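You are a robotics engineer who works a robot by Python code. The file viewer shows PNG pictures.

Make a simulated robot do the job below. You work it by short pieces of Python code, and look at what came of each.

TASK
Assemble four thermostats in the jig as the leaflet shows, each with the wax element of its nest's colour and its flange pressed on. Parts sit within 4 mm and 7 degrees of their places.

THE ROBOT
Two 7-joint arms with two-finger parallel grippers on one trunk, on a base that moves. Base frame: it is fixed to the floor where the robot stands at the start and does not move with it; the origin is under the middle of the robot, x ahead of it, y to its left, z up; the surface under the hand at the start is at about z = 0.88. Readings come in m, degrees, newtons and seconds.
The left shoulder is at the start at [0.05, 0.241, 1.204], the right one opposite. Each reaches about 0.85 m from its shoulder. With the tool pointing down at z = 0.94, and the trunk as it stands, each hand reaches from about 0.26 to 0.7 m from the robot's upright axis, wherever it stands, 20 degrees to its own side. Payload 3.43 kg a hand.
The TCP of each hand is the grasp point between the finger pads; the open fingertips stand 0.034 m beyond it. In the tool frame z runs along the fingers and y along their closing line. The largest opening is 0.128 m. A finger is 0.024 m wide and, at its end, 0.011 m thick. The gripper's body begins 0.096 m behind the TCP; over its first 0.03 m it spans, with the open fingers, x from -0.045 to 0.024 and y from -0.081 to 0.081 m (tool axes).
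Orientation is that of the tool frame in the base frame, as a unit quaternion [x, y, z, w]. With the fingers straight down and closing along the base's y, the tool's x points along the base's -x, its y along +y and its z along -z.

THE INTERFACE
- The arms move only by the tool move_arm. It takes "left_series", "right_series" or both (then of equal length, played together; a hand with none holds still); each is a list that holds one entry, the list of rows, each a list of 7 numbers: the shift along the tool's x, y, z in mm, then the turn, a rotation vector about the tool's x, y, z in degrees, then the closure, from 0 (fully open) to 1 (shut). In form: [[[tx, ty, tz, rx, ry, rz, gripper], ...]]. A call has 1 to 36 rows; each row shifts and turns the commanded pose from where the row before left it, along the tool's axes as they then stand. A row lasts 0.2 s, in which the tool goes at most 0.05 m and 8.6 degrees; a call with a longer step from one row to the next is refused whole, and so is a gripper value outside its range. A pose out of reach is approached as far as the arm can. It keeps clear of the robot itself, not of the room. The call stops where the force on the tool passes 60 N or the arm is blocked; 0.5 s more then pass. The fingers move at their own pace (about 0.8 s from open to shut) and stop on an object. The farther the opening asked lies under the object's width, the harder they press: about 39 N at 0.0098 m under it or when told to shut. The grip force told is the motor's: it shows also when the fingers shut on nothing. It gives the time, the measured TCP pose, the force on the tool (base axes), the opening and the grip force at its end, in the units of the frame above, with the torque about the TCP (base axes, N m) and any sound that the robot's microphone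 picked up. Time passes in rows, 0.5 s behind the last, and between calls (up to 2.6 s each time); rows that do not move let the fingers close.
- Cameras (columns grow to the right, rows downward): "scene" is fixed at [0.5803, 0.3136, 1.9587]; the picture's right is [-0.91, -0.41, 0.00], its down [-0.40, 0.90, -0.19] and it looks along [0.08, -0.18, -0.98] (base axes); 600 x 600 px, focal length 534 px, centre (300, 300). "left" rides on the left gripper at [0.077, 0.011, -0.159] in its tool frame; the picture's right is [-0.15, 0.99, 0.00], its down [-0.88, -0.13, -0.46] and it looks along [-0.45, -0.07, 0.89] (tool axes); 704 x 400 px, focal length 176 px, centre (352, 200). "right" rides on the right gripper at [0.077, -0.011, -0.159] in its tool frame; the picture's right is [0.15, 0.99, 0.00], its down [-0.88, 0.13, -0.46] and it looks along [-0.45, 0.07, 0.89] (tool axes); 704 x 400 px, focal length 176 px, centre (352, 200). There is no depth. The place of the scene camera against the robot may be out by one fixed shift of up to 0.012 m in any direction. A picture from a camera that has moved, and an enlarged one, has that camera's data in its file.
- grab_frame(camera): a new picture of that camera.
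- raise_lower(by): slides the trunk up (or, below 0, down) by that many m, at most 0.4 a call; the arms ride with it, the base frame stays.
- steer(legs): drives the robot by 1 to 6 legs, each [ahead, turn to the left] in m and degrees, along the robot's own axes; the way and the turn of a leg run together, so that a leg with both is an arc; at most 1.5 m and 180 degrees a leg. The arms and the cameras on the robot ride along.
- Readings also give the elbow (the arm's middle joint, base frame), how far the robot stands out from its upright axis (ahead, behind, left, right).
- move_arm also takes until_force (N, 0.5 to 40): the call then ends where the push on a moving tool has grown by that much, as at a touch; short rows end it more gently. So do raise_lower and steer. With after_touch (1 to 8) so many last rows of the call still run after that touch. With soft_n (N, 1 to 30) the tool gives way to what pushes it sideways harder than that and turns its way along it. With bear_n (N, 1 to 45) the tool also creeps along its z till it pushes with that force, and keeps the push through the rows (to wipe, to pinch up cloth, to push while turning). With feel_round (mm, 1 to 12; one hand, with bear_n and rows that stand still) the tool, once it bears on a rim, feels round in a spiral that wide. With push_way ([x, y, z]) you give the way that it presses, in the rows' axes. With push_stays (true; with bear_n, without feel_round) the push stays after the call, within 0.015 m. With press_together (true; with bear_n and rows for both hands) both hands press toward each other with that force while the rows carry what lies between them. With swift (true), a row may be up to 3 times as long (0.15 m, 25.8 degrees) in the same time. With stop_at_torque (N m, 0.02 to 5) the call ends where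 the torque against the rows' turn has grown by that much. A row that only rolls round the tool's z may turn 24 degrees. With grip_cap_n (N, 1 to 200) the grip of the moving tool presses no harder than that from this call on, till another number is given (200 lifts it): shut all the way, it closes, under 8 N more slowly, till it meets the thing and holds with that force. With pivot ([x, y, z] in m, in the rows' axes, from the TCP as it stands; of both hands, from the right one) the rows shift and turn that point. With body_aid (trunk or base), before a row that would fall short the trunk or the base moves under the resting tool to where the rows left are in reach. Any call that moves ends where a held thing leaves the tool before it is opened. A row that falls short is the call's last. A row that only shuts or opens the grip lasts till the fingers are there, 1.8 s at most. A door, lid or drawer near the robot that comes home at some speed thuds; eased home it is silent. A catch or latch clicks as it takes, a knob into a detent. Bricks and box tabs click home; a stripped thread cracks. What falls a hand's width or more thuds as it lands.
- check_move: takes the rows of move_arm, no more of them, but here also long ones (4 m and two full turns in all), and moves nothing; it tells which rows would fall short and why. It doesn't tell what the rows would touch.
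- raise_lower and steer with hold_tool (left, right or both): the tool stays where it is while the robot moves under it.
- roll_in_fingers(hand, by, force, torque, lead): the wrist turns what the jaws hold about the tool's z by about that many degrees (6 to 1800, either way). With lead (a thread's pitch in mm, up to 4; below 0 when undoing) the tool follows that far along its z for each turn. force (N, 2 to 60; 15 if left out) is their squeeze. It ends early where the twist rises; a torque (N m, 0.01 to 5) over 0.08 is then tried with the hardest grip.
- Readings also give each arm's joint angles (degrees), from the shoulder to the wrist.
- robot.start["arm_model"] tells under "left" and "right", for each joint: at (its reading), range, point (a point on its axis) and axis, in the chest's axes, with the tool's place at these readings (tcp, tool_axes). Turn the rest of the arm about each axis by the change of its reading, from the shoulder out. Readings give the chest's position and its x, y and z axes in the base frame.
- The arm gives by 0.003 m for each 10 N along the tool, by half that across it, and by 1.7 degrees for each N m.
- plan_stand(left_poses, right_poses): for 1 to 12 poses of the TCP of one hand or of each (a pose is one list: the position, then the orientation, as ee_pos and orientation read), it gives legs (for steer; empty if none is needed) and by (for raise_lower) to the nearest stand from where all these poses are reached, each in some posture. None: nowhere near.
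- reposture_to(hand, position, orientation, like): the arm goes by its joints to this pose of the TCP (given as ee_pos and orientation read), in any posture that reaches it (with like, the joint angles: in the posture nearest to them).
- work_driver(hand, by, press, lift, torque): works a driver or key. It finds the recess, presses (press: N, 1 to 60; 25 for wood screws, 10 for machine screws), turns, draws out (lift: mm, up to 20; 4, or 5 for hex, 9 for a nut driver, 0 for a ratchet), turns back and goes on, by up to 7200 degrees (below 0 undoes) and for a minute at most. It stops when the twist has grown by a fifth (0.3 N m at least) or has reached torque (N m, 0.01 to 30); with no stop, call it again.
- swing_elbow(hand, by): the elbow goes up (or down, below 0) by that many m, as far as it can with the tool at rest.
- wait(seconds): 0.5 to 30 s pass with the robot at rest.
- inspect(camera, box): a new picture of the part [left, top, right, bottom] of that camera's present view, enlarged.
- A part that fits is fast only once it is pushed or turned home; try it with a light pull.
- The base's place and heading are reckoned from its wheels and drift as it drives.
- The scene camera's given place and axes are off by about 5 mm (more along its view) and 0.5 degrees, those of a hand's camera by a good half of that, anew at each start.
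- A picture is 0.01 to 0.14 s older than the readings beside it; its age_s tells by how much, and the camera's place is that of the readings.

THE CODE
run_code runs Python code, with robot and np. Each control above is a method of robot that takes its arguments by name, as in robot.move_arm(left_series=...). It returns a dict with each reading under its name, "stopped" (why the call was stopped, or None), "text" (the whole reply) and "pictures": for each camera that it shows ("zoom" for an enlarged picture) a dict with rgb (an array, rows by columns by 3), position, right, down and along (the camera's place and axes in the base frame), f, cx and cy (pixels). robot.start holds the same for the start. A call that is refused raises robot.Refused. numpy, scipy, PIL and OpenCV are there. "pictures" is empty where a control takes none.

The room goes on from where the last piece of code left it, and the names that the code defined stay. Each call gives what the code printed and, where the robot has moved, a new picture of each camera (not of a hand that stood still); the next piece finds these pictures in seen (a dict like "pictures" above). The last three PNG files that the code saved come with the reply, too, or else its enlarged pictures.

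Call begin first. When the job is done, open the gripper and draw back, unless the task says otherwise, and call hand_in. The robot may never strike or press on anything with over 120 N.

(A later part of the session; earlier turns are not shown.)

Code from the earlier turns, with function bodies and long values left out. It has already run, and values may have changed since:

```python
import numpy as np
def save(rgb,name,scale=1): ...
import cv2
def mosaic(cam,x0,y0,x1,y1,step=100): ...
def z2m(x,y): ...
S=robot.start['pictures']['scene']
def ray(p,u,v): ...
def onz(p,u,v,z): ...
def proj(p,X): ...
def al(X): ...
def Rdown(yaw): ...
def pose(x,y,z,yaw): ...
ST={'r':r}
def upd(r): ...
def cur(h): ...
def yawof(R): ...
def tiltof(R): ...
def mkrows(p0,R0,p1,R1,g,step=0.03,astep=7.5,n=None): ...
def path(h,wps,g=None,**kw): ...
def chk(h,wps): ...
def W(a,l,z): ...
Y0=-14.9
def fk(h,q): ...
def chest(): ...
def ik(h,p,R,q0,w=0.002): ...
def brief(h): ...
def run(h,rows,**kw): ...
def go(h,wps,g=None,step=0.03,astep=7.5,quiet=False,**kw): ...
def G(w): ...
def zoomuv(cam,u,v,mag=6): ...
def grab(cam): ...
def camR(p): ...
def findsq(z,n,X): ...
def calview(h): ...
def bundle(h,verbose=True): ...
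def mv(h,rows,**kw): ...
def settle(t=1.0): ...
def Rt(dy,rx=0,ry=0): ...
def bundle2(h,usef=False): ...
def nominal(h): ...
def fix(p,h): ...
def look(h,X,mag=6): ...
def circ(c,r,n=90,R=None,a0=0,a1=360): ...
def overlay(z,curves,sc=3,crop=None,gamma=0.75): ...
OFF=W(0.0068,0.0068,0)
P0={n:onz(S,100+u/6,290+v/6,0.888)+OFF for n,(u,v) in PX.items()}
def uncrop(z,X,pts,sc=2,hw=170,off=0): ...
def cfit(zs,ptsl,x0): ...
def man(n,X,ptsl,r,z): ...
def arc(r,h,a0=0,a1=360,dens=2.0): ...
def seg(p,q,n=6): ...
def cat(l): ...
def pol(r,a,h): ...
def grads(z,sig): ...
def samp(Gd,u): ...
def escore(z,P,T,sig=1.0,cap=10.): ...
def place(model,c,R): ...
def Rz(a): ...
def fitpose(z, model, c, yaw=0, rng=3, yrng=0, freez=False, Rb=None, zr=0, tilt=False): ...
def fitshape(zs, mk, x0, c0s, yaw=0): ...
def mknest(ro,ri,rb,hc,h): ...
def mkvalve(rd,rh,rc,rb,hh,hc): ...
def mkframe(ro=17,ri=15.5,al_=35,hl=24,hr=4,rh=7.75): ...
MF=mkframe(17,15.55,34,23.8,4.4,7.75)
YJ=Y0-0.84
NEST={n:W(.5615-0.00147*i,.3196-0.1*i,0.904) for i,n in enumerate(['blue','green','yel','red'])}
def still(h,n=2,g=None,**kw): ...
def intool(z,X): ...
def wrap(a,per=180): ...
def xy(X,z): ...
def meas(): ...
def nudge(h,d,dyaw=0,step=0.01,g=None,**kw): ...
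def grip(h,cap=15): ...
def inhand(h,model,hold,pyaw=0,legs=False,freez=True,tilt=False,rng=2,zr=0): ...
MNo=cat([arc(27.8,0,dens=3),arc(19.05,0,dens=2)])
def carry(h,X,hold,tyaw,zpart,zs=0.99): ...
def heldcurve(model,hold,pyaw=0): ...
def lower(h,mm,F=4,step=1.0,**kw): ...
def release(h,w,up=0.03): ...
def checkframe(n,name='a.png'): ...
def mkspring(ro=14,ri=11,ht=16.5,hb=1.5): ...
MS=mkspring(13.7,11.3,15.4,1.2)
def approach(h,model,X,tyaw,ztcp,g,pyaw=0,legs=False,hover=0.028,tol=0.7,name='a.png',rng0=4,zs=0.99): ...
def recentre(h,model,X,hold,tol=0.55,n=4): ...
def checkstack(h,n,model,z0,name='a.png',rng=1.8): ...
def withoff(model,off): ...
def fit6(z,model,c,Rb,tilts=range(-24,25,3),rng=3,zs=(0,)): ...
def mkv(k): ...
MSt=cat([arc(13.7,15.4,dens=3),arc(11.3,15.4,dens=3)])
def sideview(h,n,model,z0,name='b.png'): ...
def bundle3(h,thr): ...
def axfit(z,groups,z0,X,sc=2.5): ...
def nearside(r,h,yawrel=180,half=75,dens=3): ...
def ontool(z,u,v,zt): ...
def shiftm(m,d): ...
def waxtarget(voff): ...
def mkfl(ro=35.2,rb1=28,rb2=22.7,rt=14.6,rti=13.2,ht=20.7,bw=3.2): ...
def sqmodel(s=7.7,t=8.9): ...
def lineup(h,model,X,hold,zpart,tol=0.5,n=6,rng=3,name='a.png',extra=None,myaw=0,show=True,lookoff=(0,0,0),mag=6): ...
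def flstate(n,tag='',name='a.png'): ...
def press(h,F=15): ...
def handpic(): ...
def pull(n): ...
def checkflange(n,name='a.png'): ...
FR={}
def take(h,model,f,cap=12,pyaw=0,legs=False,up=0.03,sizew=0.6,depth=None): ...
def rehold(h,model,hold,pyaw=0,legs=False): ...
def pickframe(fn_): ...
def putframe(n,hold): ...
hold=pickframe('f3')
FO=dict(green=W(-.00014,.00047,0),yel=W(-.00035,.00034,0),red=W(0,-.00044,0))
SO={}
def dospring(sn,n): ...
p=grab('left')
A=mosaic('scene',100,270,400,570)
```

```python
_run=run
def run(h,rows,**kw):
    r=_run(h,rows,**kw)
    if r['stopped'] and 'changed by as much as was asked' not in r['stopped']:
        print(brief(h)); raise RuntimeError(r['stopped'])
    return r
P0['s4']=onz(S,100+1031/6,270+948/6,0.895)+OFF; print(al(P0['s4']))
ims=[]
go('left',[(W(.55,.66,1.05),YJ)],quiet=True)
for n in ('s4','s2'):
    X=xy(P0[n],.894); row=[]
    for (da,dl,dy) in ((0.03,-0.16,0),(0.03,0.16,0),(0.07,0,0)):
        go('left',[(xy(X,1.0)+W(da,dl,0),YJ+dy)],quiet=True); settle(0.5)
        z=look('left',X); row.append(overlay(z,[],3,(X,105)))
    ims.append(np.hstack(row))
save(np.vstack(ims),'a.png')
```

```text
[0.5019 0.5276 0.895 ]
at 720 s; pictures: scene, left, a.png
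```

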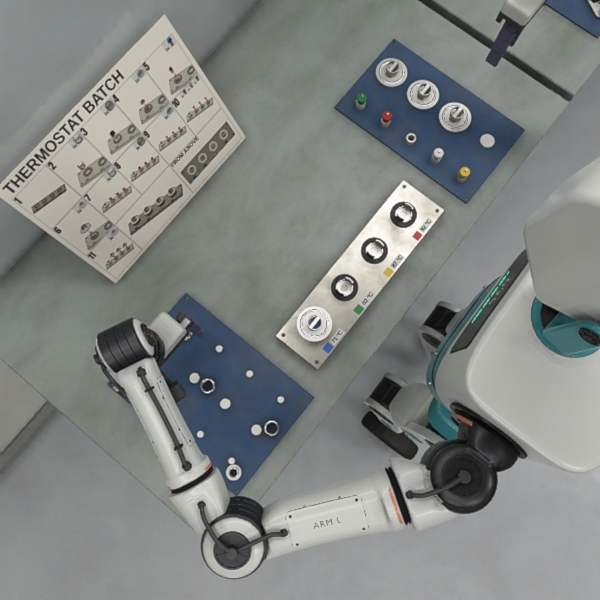

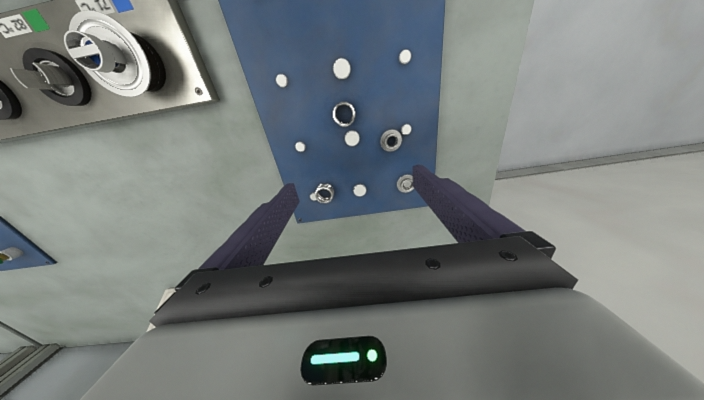

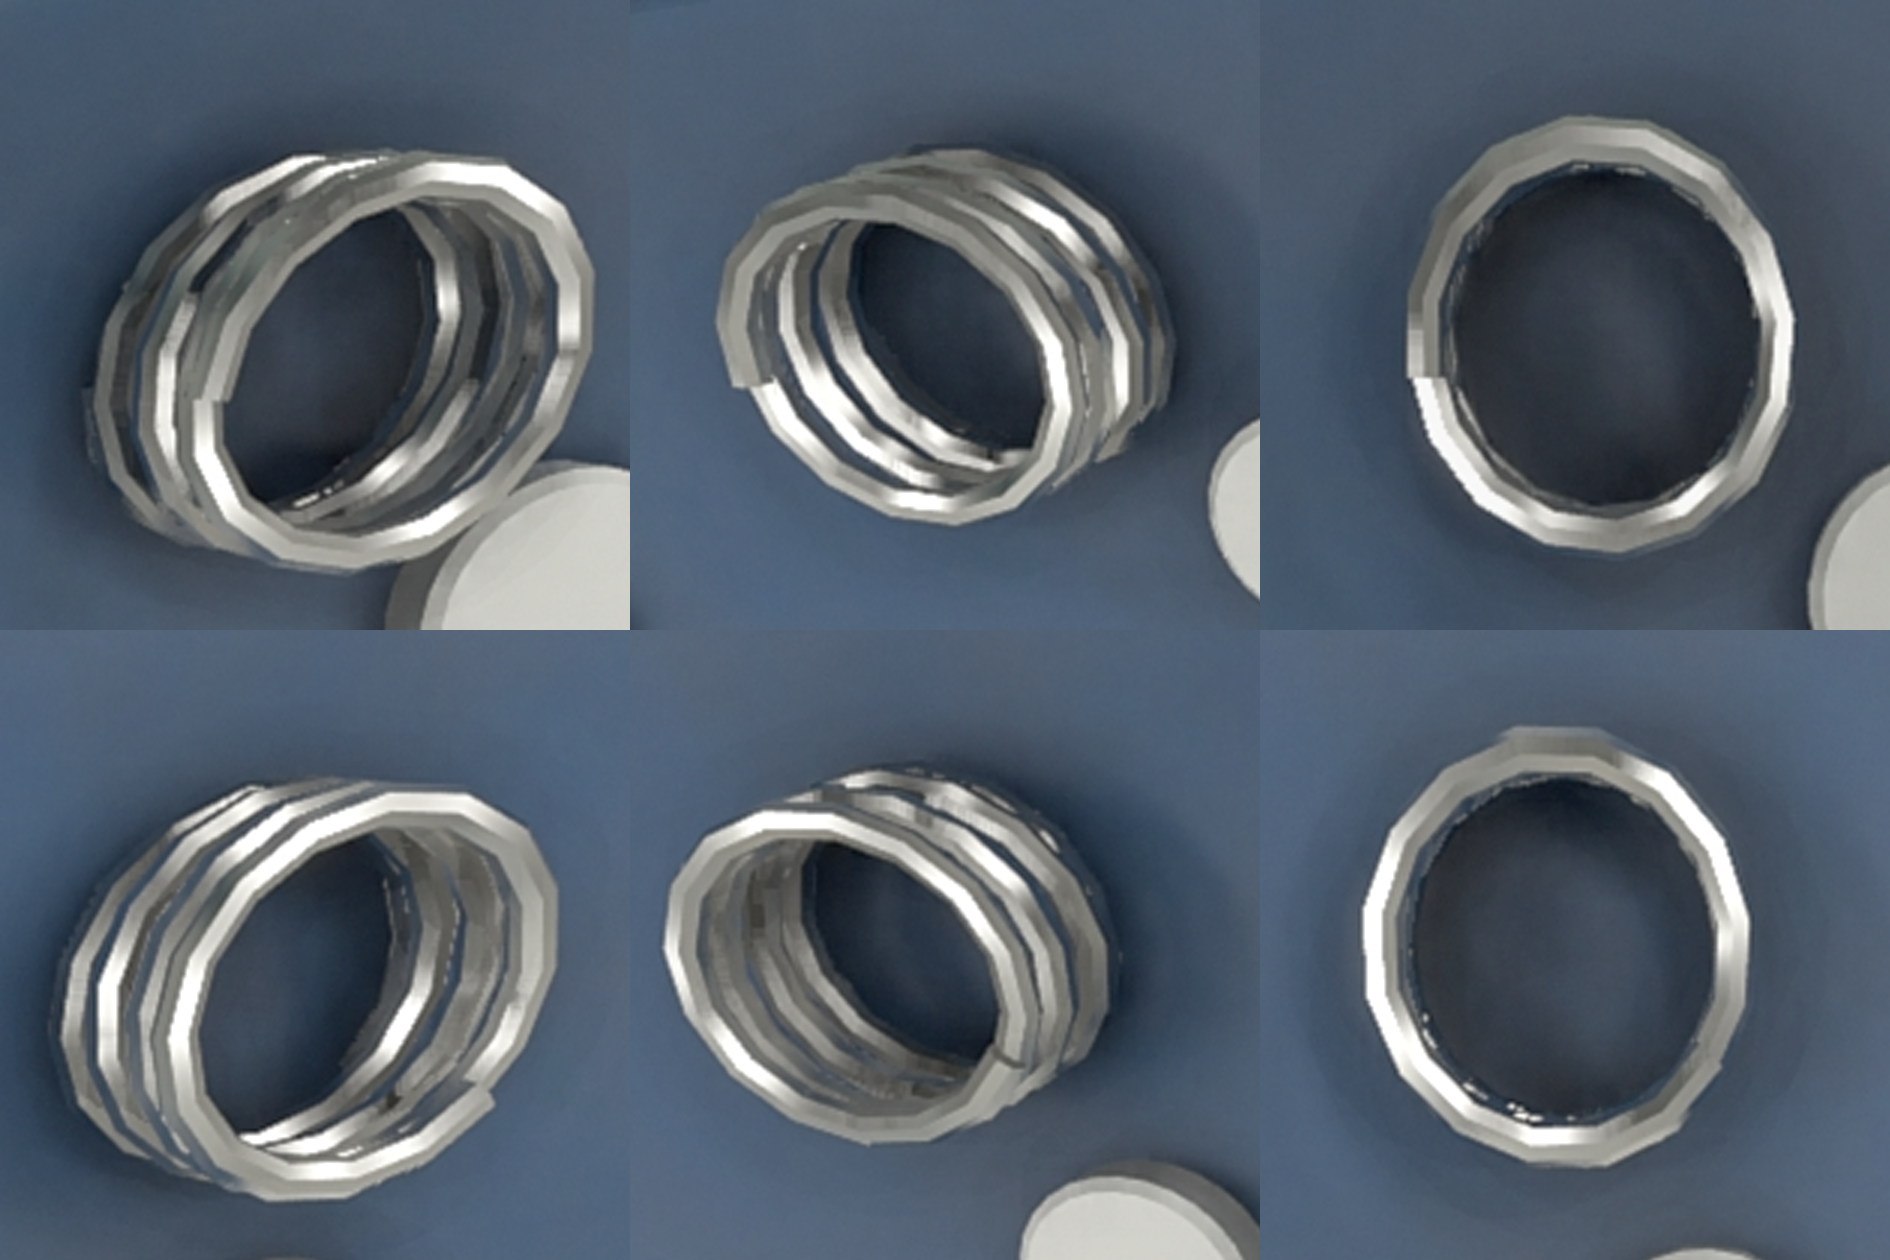

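```python
ims=[]
for n,dy in (('s4',-90),('s2',43.6)):
    X=xy(P0[n],.894); R=Rdown(Y0+dy); row=[]
    for off in ([0,0.27,0],[-0.06,0.2,0]):
        T=xy(X,0.965)+R.apply(off)
        t=chk('left',[(xy(cur('left')[0],1.0),cur('left')[1]),(xy(T,1.0),R),(T,R)]); assert 'every' in t,t
        go('left',[(xy(cur('left')[0],1.0),cur('left')[1]),(xy(T,1.0),R),(T,R)],quiet=True,g=G(.03)); settle(0.8)
        z=look('left',X); row.append(overlay(z,[],3,(X,150),gamma=.9))
    ims.append(np.hstack(row))
save(np.vstack(ims),'a.png')
```

```text
at 741 s; pictures: scene, left, a.png
```

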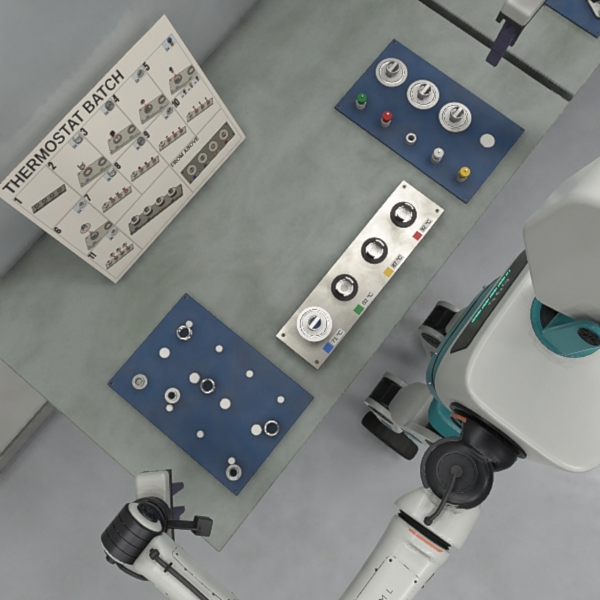

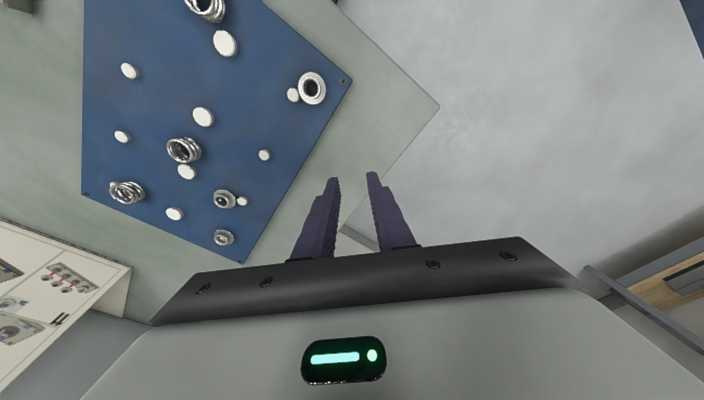

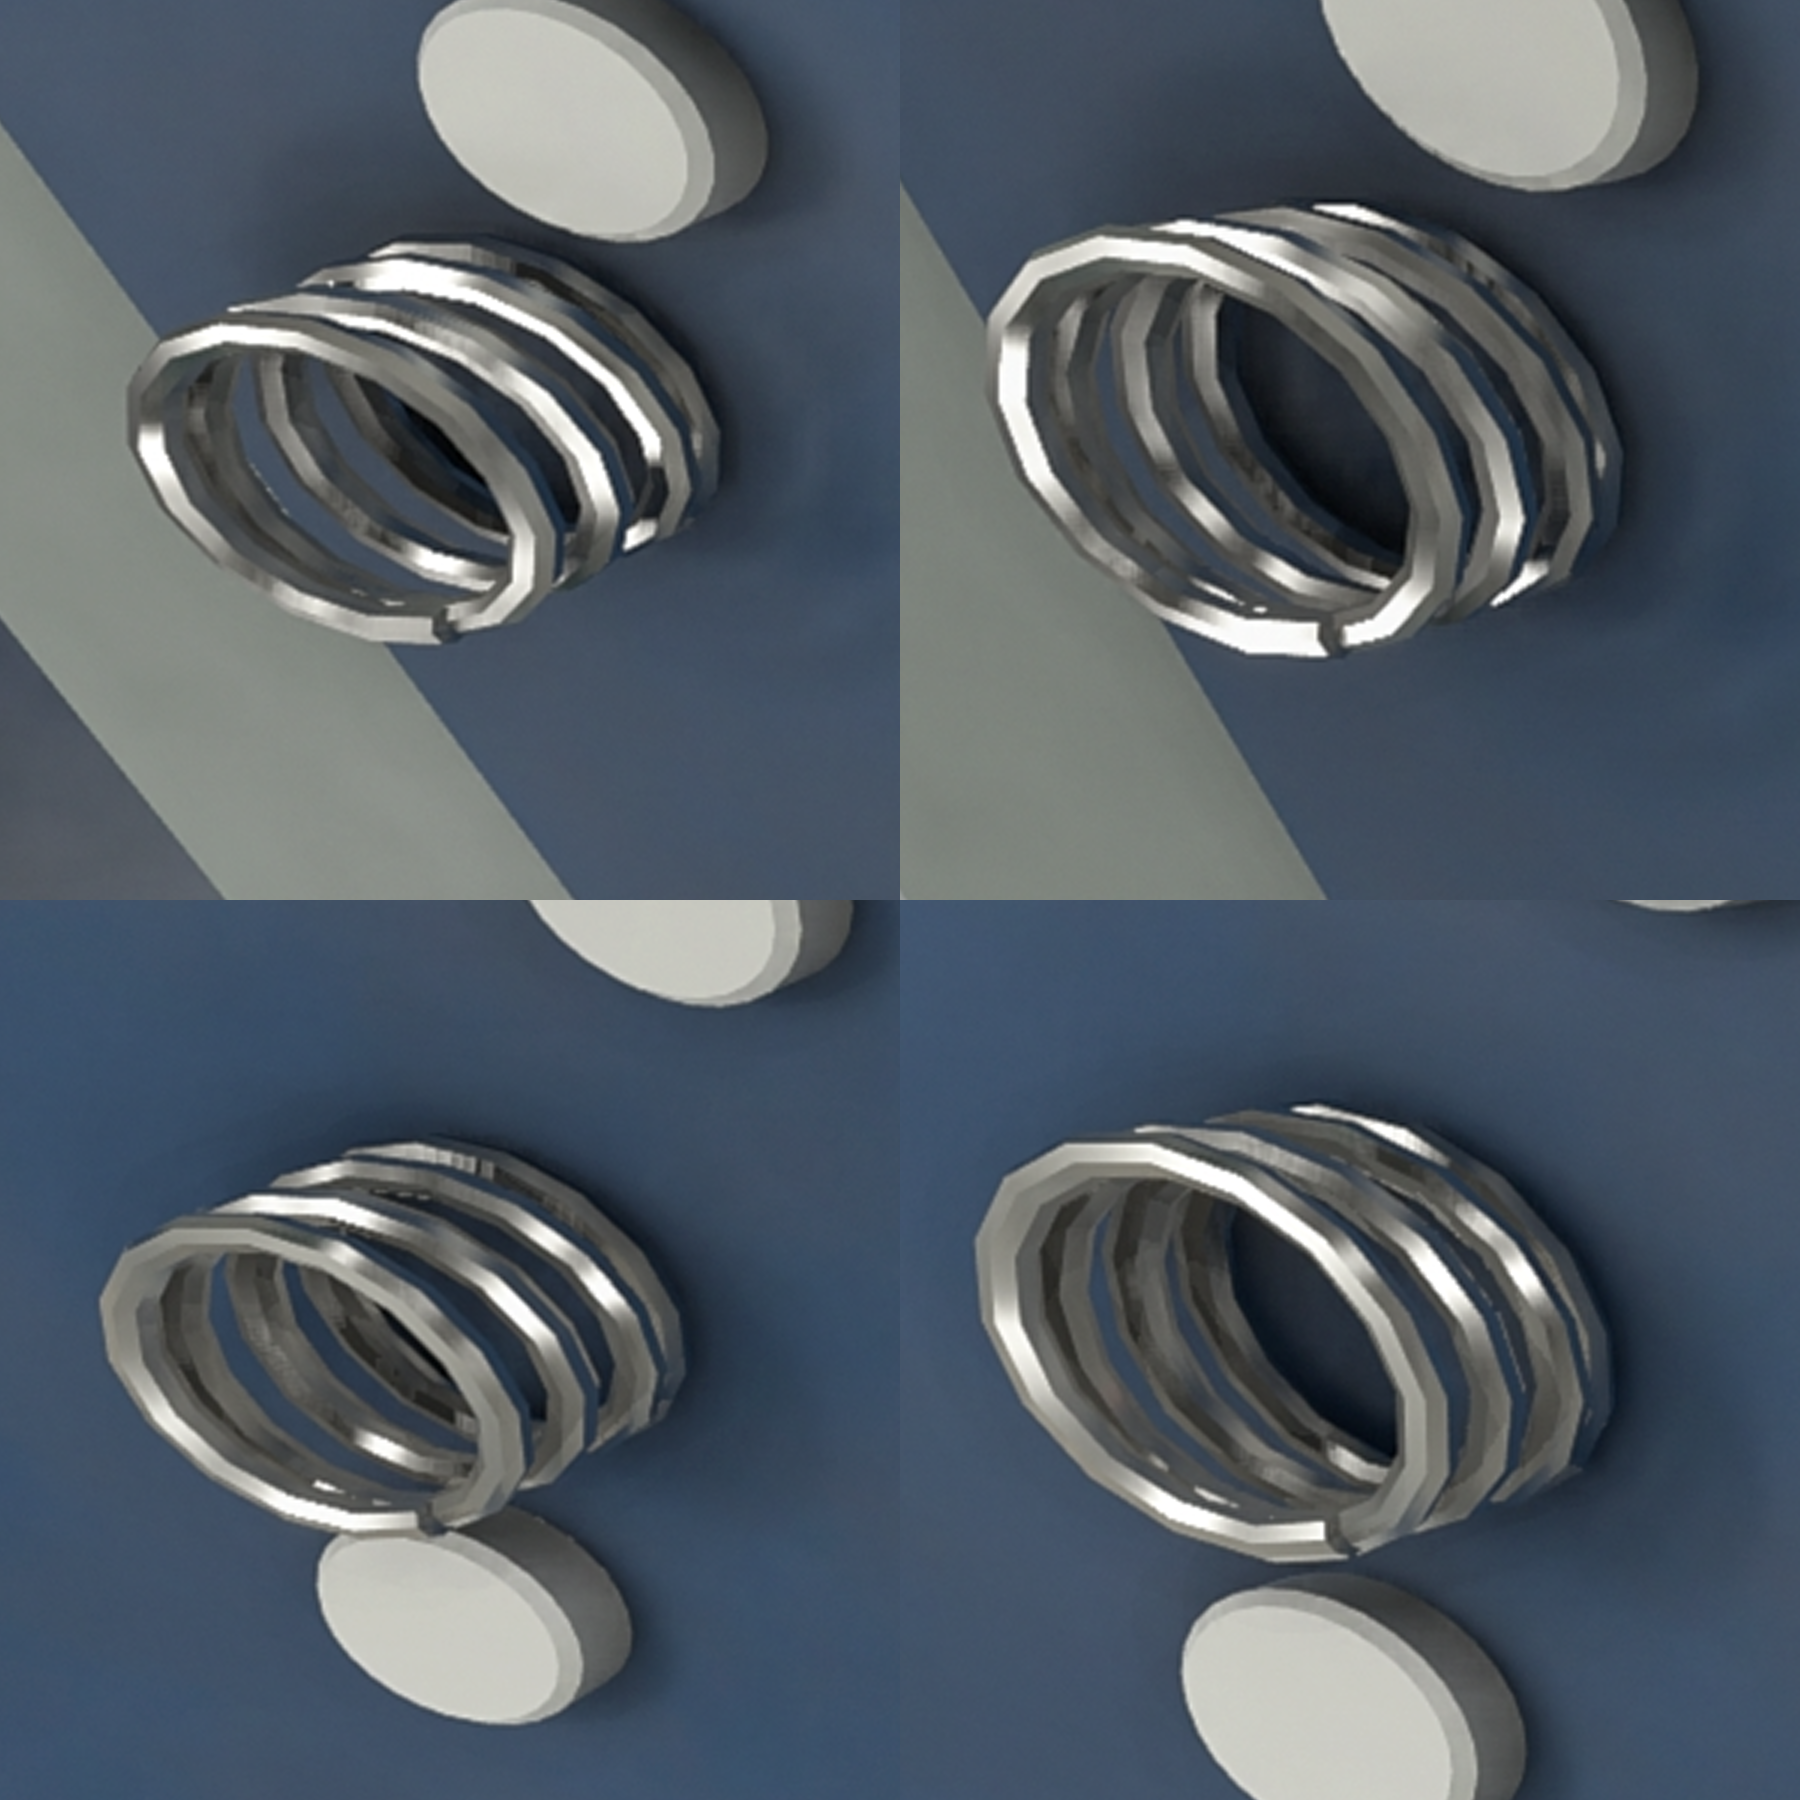

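```python
f=approach('left',MS,xy(P0['s4'],.886)+W(.001,-.001,0),YJ-90,0.9275,G(0.042),zs=0.99,name='c.png'); assert f is not None and f['s']>0.7
hold=intool(f['z'],f['c']); hold[1]=-.55; hold[2]=(hold[2]+(cur('left')[0][2]-.886)*1000)/2
grip('left',30)
fh=inhand('left',MS,hold,freez=False)
nudge('left',[0,0,0.007],step=0.002,until_force=6)
for k in range(4):
    r=settle(2.0); fh=inhand('left',MS,hold,freez=False); print(r['left_opening'],r['left_grasp_force'])
for d in ([0,0,.006],[0,0,-.006],[0,-.012,0],[0,.012,0],[0,-.012,0],[0,.012,0]):
    r=nudge('left',W(*d),step=0.012); fh=inhand('left',MS,hold,freez=False); print(r['left_opening'],r['left_grasp_force'])
save(overlay(fh['z'],[fh['P']],2.5,(fh['c'],170)),'b.png')
```

```text
part [0.5031 0.5268 0.886 ] yaw 14.9 s 1.11 err [-0.73  0.09 -0.86] eyaw -0.2 tilt 0.20
part [0.5039 0.5266 0.886 ] yaw 14.9 s 0.95 err [-0.61  0.28  0.48] eyaw -0.2 tilt 0.24
left: al=[0.5031 0.5278 0.9259] yaw=-90.79 tilt=0.16 F=[-0.3, 0.5, 0.1] T=[-0.01, 0.01, 0.01] open=0.0272 gf=26.7 stop=None | left joints allow a turn about the tool's z of: [120.0, -220.0]
in hand [ 0.43 -0.74 40.51] yaw 0.0 tilt [0. 0.] s 0.89
in hand [ 0.34 -0.72 40.51] yaw 0.0 tilt [0. 0.] s 0.85
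0.0272 26.2
in hand [ 0.32 -0.75 40.51] yaw 0.0 tilt [0. 0.] s 0.83
0.0272 26.9
in hand [ 0.34 -0.72 40.51] yaw 0.0 tilt [0. 0.] s 0.84
0.0272 26.1
in hand [ 0.33 -0.75 40.51] yaw 0.0 tilt [0. 0.] s 0.86
0.0272 26.4
in hand [ 0.31 -0.73 40.51] yaw 0.0 tilt [0. 0.] s 0.82
0.0272 26.3
in hand [ 0.32 -0.74 40.51] yaw 0.0 tilt [0. 0.] s 0.86
0.0272 26.6
in hand [ 0.31 -0.79 40.51] yaw 0.0 tilt [0. 0.] s 0.85
0.0272 26.4
in hand [ 0.32 -0.78 40.51] yaw 0.0 tilt [0. 0.] s 0.82
0.0272 26.6
in hand [ 0.31 -0.8  40.51] yaw 0.0 tilt [0. 0.] s 0.86
0.0272 26.5
in hand [ 0.33 -0.75 40.51] yaw 0.0 tilt [0. 0.] s 0.85
0.0272 26.5
at 766 s; pictures: scene, left, c.png, b.png
```

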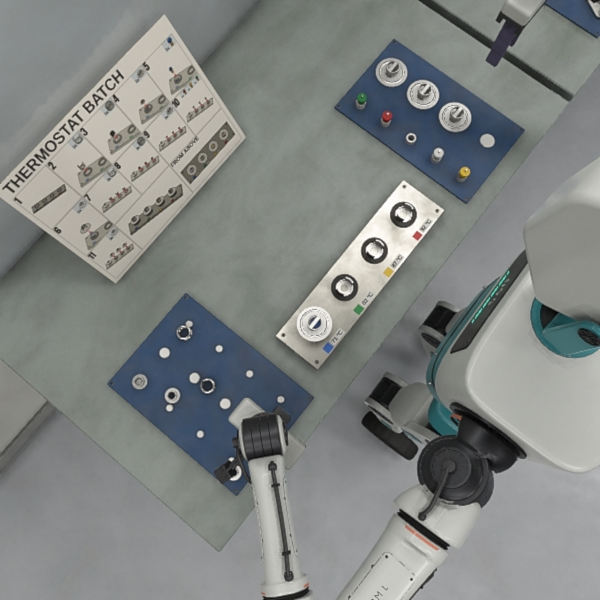

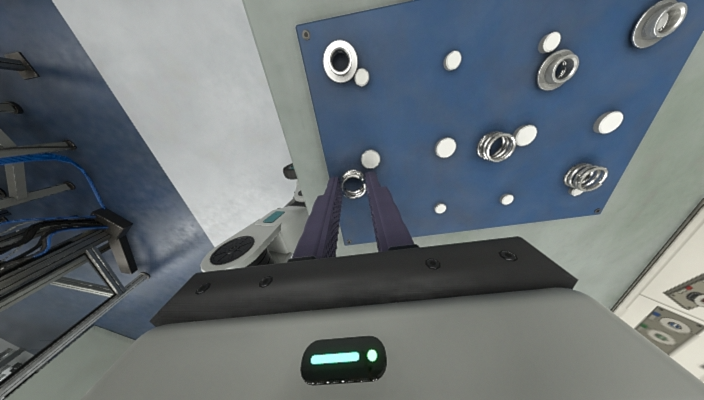

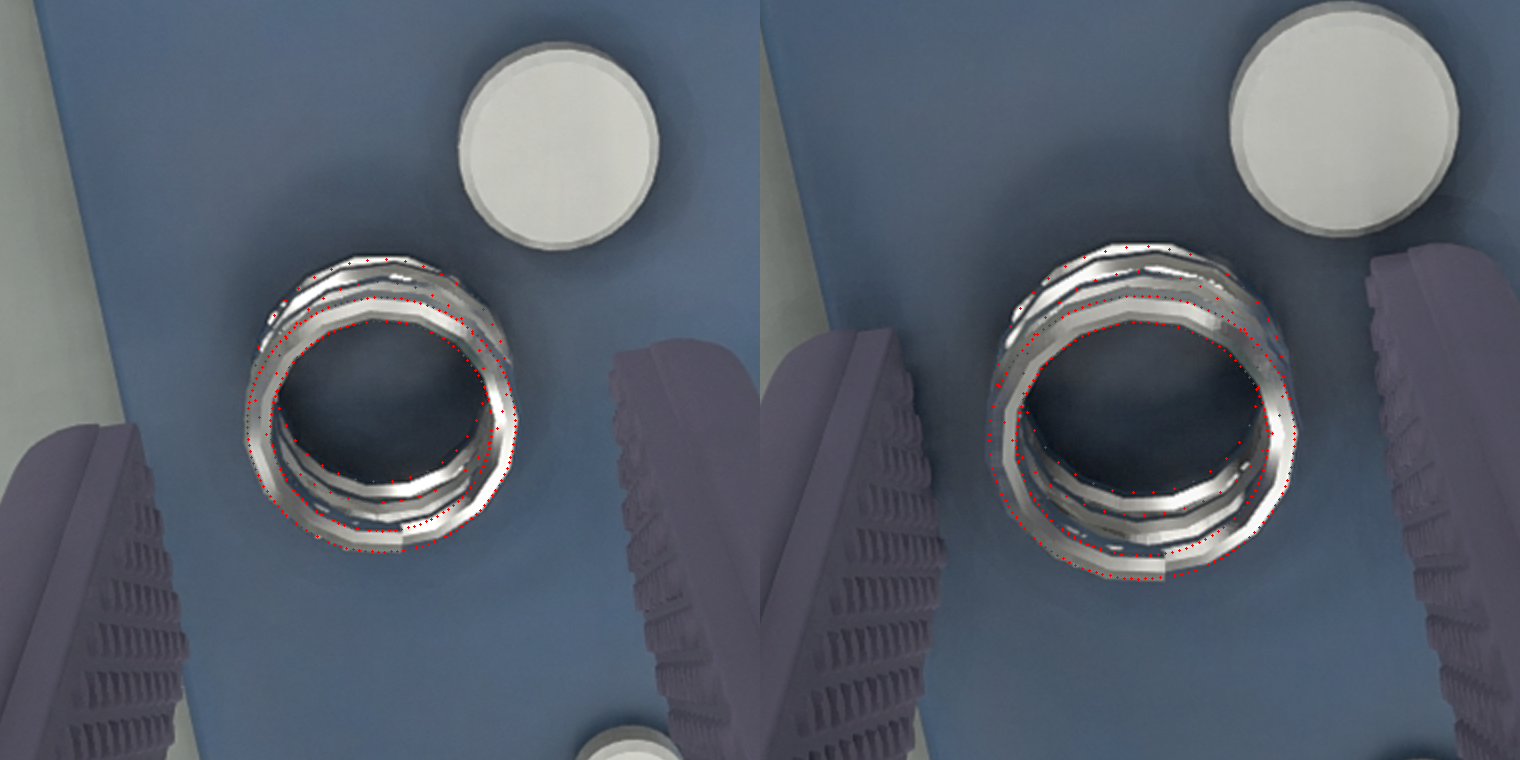

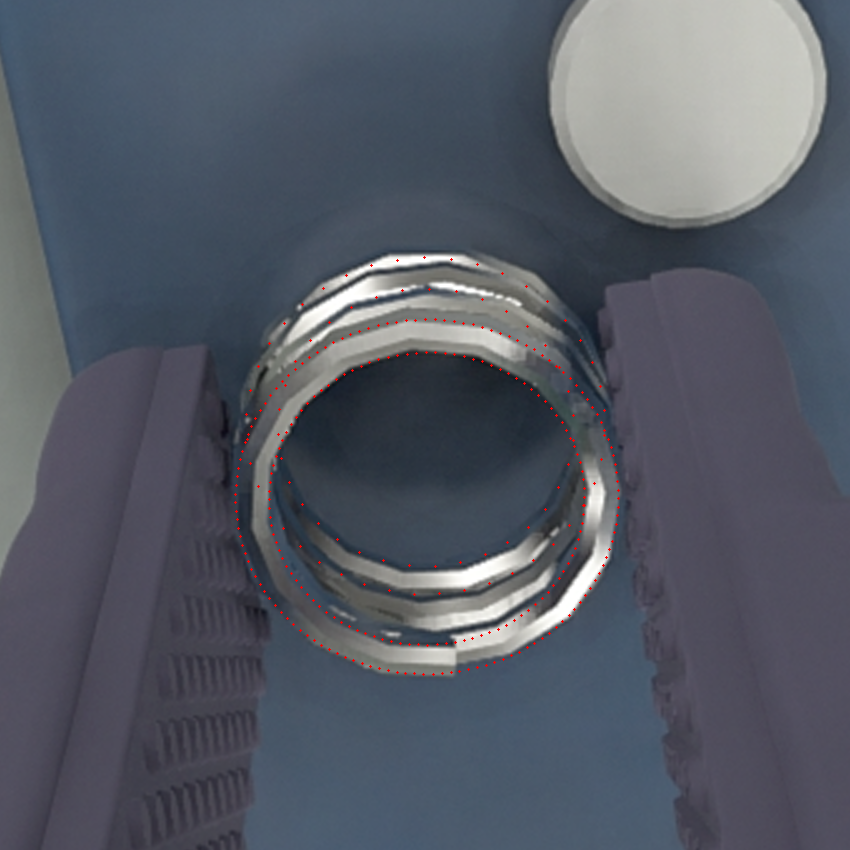

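```python
def lowcarry(h,n,hold,tyaw,zlow,zhi,via,model,pyaw=0,off=np.zeros(3)):
    R1=Rdown(tyaw); hv=R1.apply(np.array(hold)/1000); p,R=cur(h); an,ln,_=al(NEST[n]+off)
    go(h,[(xy(p,zlow-hv[2]),R)],quiet=True,step=0.008)
    go(h,[(W(a,l,zlow)-hv,R1) for a,l in via]+[(W(0.655,ln,zlow)-hv,R1)],quiet=True,step=0.012,astep=4); settle(0.5)
    fh=inhand(h,model,hold,pyaw,freez=False); assert fh['s']>0.5 and np.linalg.norm(fh['hold']-hold)<0.8
    go(h,[(W(0.655,ln,zhi)-hv,R1)],quiet=True,step=0.008); settle(0.5)
def rehold(h,model,hold,pyaw=0,legs=False):
    fh=inhand(h,model,hold,pyaw,legs,False); assert fh['s']>0.5 and ST['r'][h+'_opening']>0.015
    if np.linalg.norm(fh['hold']-hold)>0.35:
        print('moved in the fingers?'); fh=inhand(h,model,fh['hold'],pyaw,legs,True,True); assert np.abs(fh['tilt']).max()<3
    return fh
def lookframe(h,n,name='c.png'):
    z=look(h,NEST[n]+[0,0,.005]); fn=fitpose(z,MNo,NEST[n],rng=4); ff=fitpose(z,MF,xy(fn['c'],0.8978),yaw=YJ+90,yrng=9,rng=1.2)
    o=ff['c']-fn['c']; o[2]=0
    print(n,'frame off',(al(o)*1000).round(2),'yaw off %.1f'%(ff['yaw']-YJ-90.25),'s %.2f'%ff['s'])
    save(overlay(z,[fn['P'],ff['P']],2.5,(fn['c'],190)),name); return o
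hold=fh['hold']
lowcarry('left','green',hold,YJ+.3-90,0.910,0.931,[(0.56,0.47),(0.655,0.42)],MS)
o=lookframe('left','green')
```

```text
in hand [ 1.1  -0.11 40.51] yaw 0.0 tilt [0. 0.] s 0.77
Traceback (most recent call last):
  File "code72", line 19, in <module>
    lowcarry('left','green',hold,YJ+.3-90,0.910,0.931,[(0.56,0.47),(0.655,0.42)],MS)
    ~~~~~~~~^^^^^^^^^^^^^^^^^^^^^^^^^^^^^^^^^^^^^^^^^^^^^^^^^^^^^^^^^^^^^^^^^^^^^^^^
  File "code72", line 6, in lowcarry
    fh=inhand(h,model,hold,pyaw,freez=False); assert fh['s']>0.5 and np.linalg.norm(fh['hold']-hold)<0.8
                                                     ^^^^^^^^^^^^^^^^^^^^^^^^^^^^^^^^^^^^^^^^^^^^^^^^^^^
AssertionError
at 774 s; pictures: scene, left, 1661_zoom.png
```

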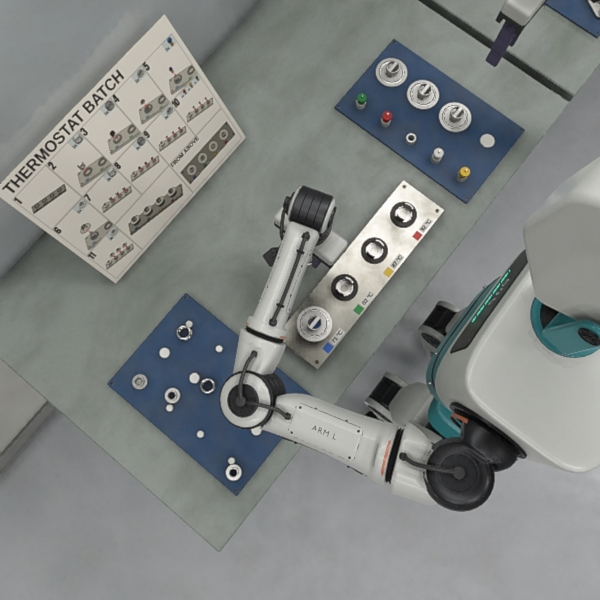

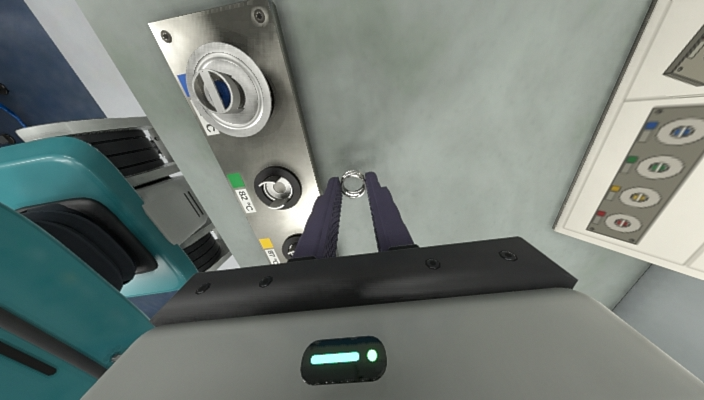

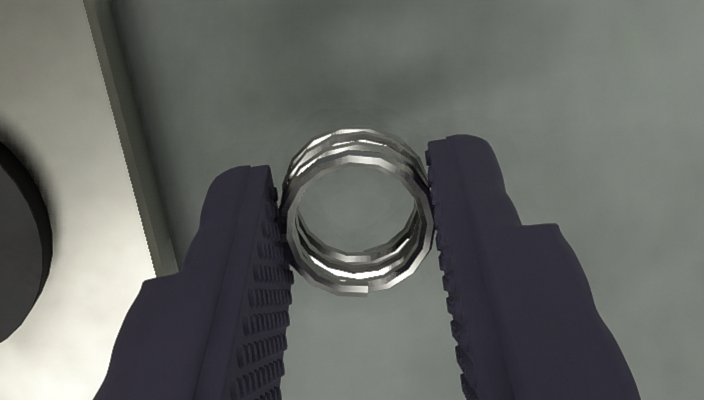

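```python
print(brief('left'))
zold=fh['z']
fh2=inhand('left',MS,hold,freez=True,tilt=True); fh3=inhand('left',MS,hold+[0,0,2],freez=False)
z=fh2['z']
X0=zold['toolp']+zold['toolR'].apply(hold/1000); X1=z['toolp']+z['toolR'].apply(hold/1000)
save(np.hstack([overlay(zold,heldcurve(MS,hold)(zold),3.5,(X0,140)),overlay(z,heldcurve(MS,hold)(z),3.5,(X1,140))]),'a.png')
```

```text
left: al=[0.6551 0.2184 0.9512] yaw=-90.79 tilt=0.23 F=[0.3, 0.4, -0.2] T=[0.02, 0.0, 0.01] open=0.0272 gf=26.2 stop=None
in hand [ 0.29 -0.26 42.07] yaw 0.0 tilt [-0.4 -1.1] s 0.86
in hand [ 0.35 -0.16 42.51] yaw 0.0 tilt [0. 0.] s 0.79
at 774 s; pictures: a.png
```

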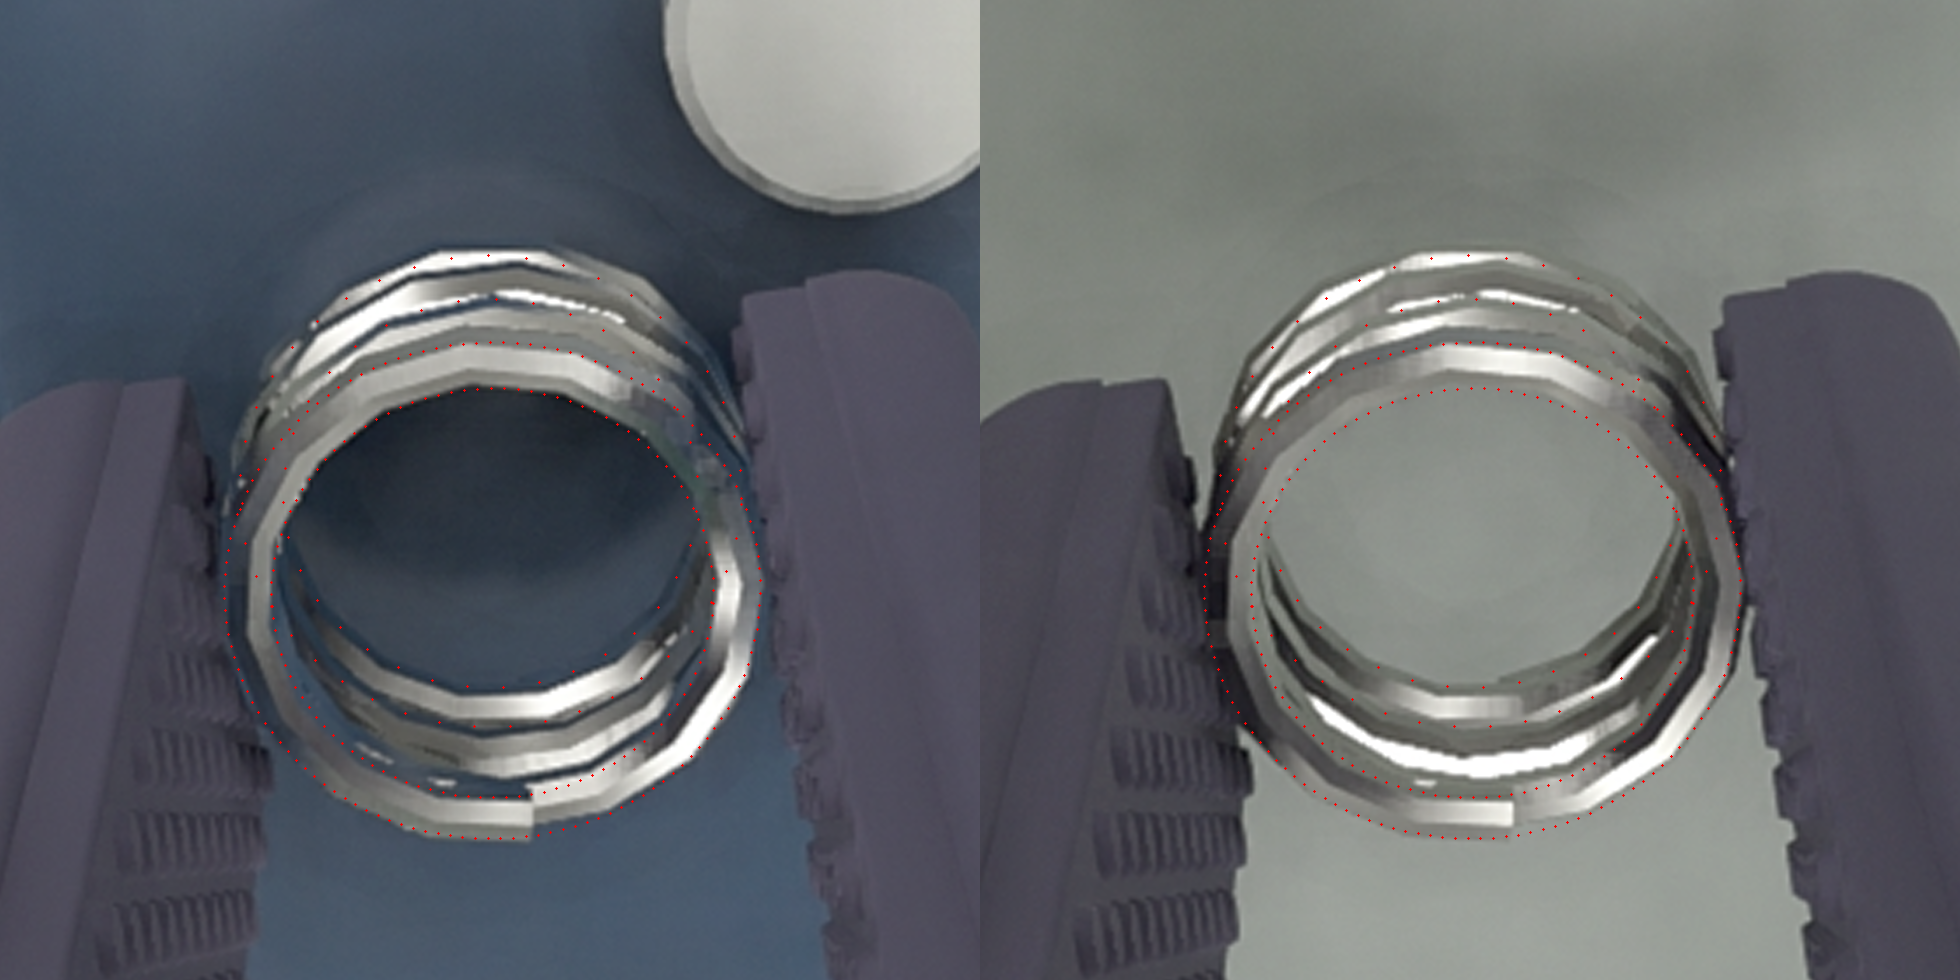

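```python
def edgeimg(z):
    g=grads(z,0.9); return np.log1p(np.sqrt((g**2).sum(-1))/4).astype(np.float32)
def slip(h,zref,hold,hw=(50,85),dz=0.008):
    z=look(h,cur(h)[0]+cur(h)[1].apply(hold/1000)); out=[]
    us=[proj(k,k['toolp']+k['toolR'].apply(hold/1000-[0,0,dz])) for k in (zref,z)]
    A=cv2.getRectSubPix(edgeimg(zref),(2*hw[0],2*hw[1]),tuple(us[0])); B=cv2.getRectSubPix(edgeimg(z),(2*hw[0]+24,2*hw[1]+24),tuple(us[1]))
    m=cv2.matchTemplate(B,A,cv2.TM_CCOEFF_NORMED); i,j=np.unravel_index(m.argmax(),m.shape)
    print('slip px',j-12,i-12,'match %.2f'%m.max(),'open',ST['r'][h+'_opening'])
    assert abs(j-12)<=2 and abs(i-12)<=2 and ST['r'][h+'_opening']>0.015
def lowcarry(h,n,hold,tyaw,zlow,zhi,via,zref):
    R1=Rdown(tyaw); hv=R1.apply(np.array(hold)/1000); p,R=cur(h); an,ln,_=al(NEST[n])
    go(h,[(xy(p,zlow-hv[2]),R)],quiet=True,step=0.008)
    go(h,[(W(a,l,zlow)-hv,R1) for a,l in via]+[(W(0.655,ln,zlow)-hv,R1)],quiet=True,step=0.012,astep=4); settle(0.5)
    slip(h,zref,hold)
    go(h,[(W(0.655,ln,zhi)-hv,R1)],quiet=True,step=0.008); settle(0.5)
def putspring(n,hold,zref):
    FO[n]=off=lookframe('left',n); M=withoff(MNo,off); R1=Rdown(YJ+.3-90)
    go('left',[(xy(NEST[n]+off,0.931)-R1.apply(hold/1000),R1)],quiet=True,step=0.01); settle(0.5)
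    slip('left',zref,hold)
    fn=lineup('left',M,NEST[n]+off,hold,0.925,extra=heldcurve(MS,hold),n=8,name='b.png'); assert np.linalg.norm(fn['e'][:2])<0.001
    lower('left',19,F=2.5); slip('left',zref,hold)
    zp=(cur('left')[0]+cur('left')[1].apply(hold/1000))[2]; print(zp); assert zp<0.909
    fn=lineup('left',M,NEST[n]+off,hold,0.905,tol=0.6,n=5,extra=heldcurve(MS,hold),name='b.png')
    lower('left',11,F=2.5,step=0.7); slip('left',zref,hold)
    z=look('left',NEST[n]); f=fitpose(z,MNo,NEST[n],rng=3); c=z['toolp']+z['toolR'].apply(hold/1000); zb=(cur('left')[0][2]-hold[2]/1000+c[2])/2
    print('base z',zb,al(c-f['c']-off)*1000); assert zb<0.900
    release('left',0.040,up=0.028)
    SO[n],FO[n]=checkstack('left',n,MSt,0.8978)
    for k in (SO,FO): k[n][2]=0
hold=np.array([0.33,-0.6,40.5]); zref=zold
slip('left',zref,hold)
p,R=cur('left'); go('left',[(xy(p,0.931+.0405),R)],quiet=True,step=0.008); settle(.5)
putspring('green',hold,zref)
```

```text
slip px 0 0 match 0.75 open 0.0272
green frame off [0.23 0.59 0.  ] yaw off 0.1 s 1.56
slip px 0 0 match 0.67 open 0.0272
target [0.563  0.2193 0.904 ] s 0.55 err [-0.27  0.13 -5.41] yaw -90.24 tilt 0.29 [-0.2, -0.2, -0.1]
target [0.5629 0.219  0.904 ] s 0.50 err [-0.24  0.41 -0.09] yaw -90.21 tilt 0.37 [0.0, 0.0, 0.1]
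left: al=[0.5633 0.2198 0.9488] yaw=-90.21 tilt=0.36 F=[0.1, 0.2, 0.2] T=[0.01, -0.04, -0.01] open=0.0272 gf=26.8 stop=None | left joints allow a turn about the tool's z of: [170.0, -170.0]
  then [0.5634 0.22   0.9489] [-0.1, -0.5, -0.2]
slip px 0 0 match 0.51 open 0.0272
0.9084050772415034
target [0.5625 0.2194 0.904 ] s 0.50 err [ 0.4  -0.22 -2.83] yaw -90.12 tilt 0.33 [-0.1, 0.0, 0.1]
target [0.5629 0.2203 0.904 ] s 0.59 err [-1.49  0.39  0.3 ] yaw -90.16 tilt 0.36 [-0.6, 0.9, -1.1]
target [0.5642 0.2198 0.904 ] s 0.53 err [ 0.48 -0.45 -0.54] yaw -90.08 tilt 0.33 [0.0, 0.7, -0.2]
target [0.5642 0.2198 0.904 ] s 0.52 err [ 0.51 -0.43 -0.54] yaw -90.08 tilt 0.33 [0.2, 0.1, -0.7]
target [0.5642 0.2198 0.904 ] s 0.52 err [ 0.42 -0.39 -0.54] yaw -90.08 tilt 0.33 [0.3, 0.2, -0.1]
left: al=[0.5617 0.2191 0.9386] yaw=-90.21 tilt=0.11 F=[0.5, -1.0, 0.3] T=[-0.02, -0.02, 0.02] open=0.0272 gf=26.5 stop=stopped in row 11 (left hand): the force on the tool changed by as much as was asked; the commanded pose now lies on the row's line, as far along as the tool got | left joints allow a turn about the tool's z of: [170.0, -170.0] / stopped in row 11 (left hand): the force on the tool changed by as much as was asked; the commanded pose now lies on the row's line, as far along as the tool got
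  then [0.5617 0.2191 0.9386] [0.3, 0.6, 0.7]
slip px 0 0 match 0.34 open 0.0272
base z 0.8977719319721085 [-0.5333 -1.0929 -6.5561]
left: al=[0.5615 0.2194 0.9387] yaw=-90.21 tilt=0.11 F=[-0.7, -0.4, 0.3] T=[-0.01, 0.01, 0.01] open=0.0402 gf=0.0 stop=None | left joints allow a turn about the tool's z of: [170.0, -170.0]
nest [0.5628 0.2186 0.904 ] frame off [0.   0.63] yaw off 0.3 part off [-0.38  1.48] s 0.92
at 800 s; pictures: scene, left, c.png, b.png, a.png
```

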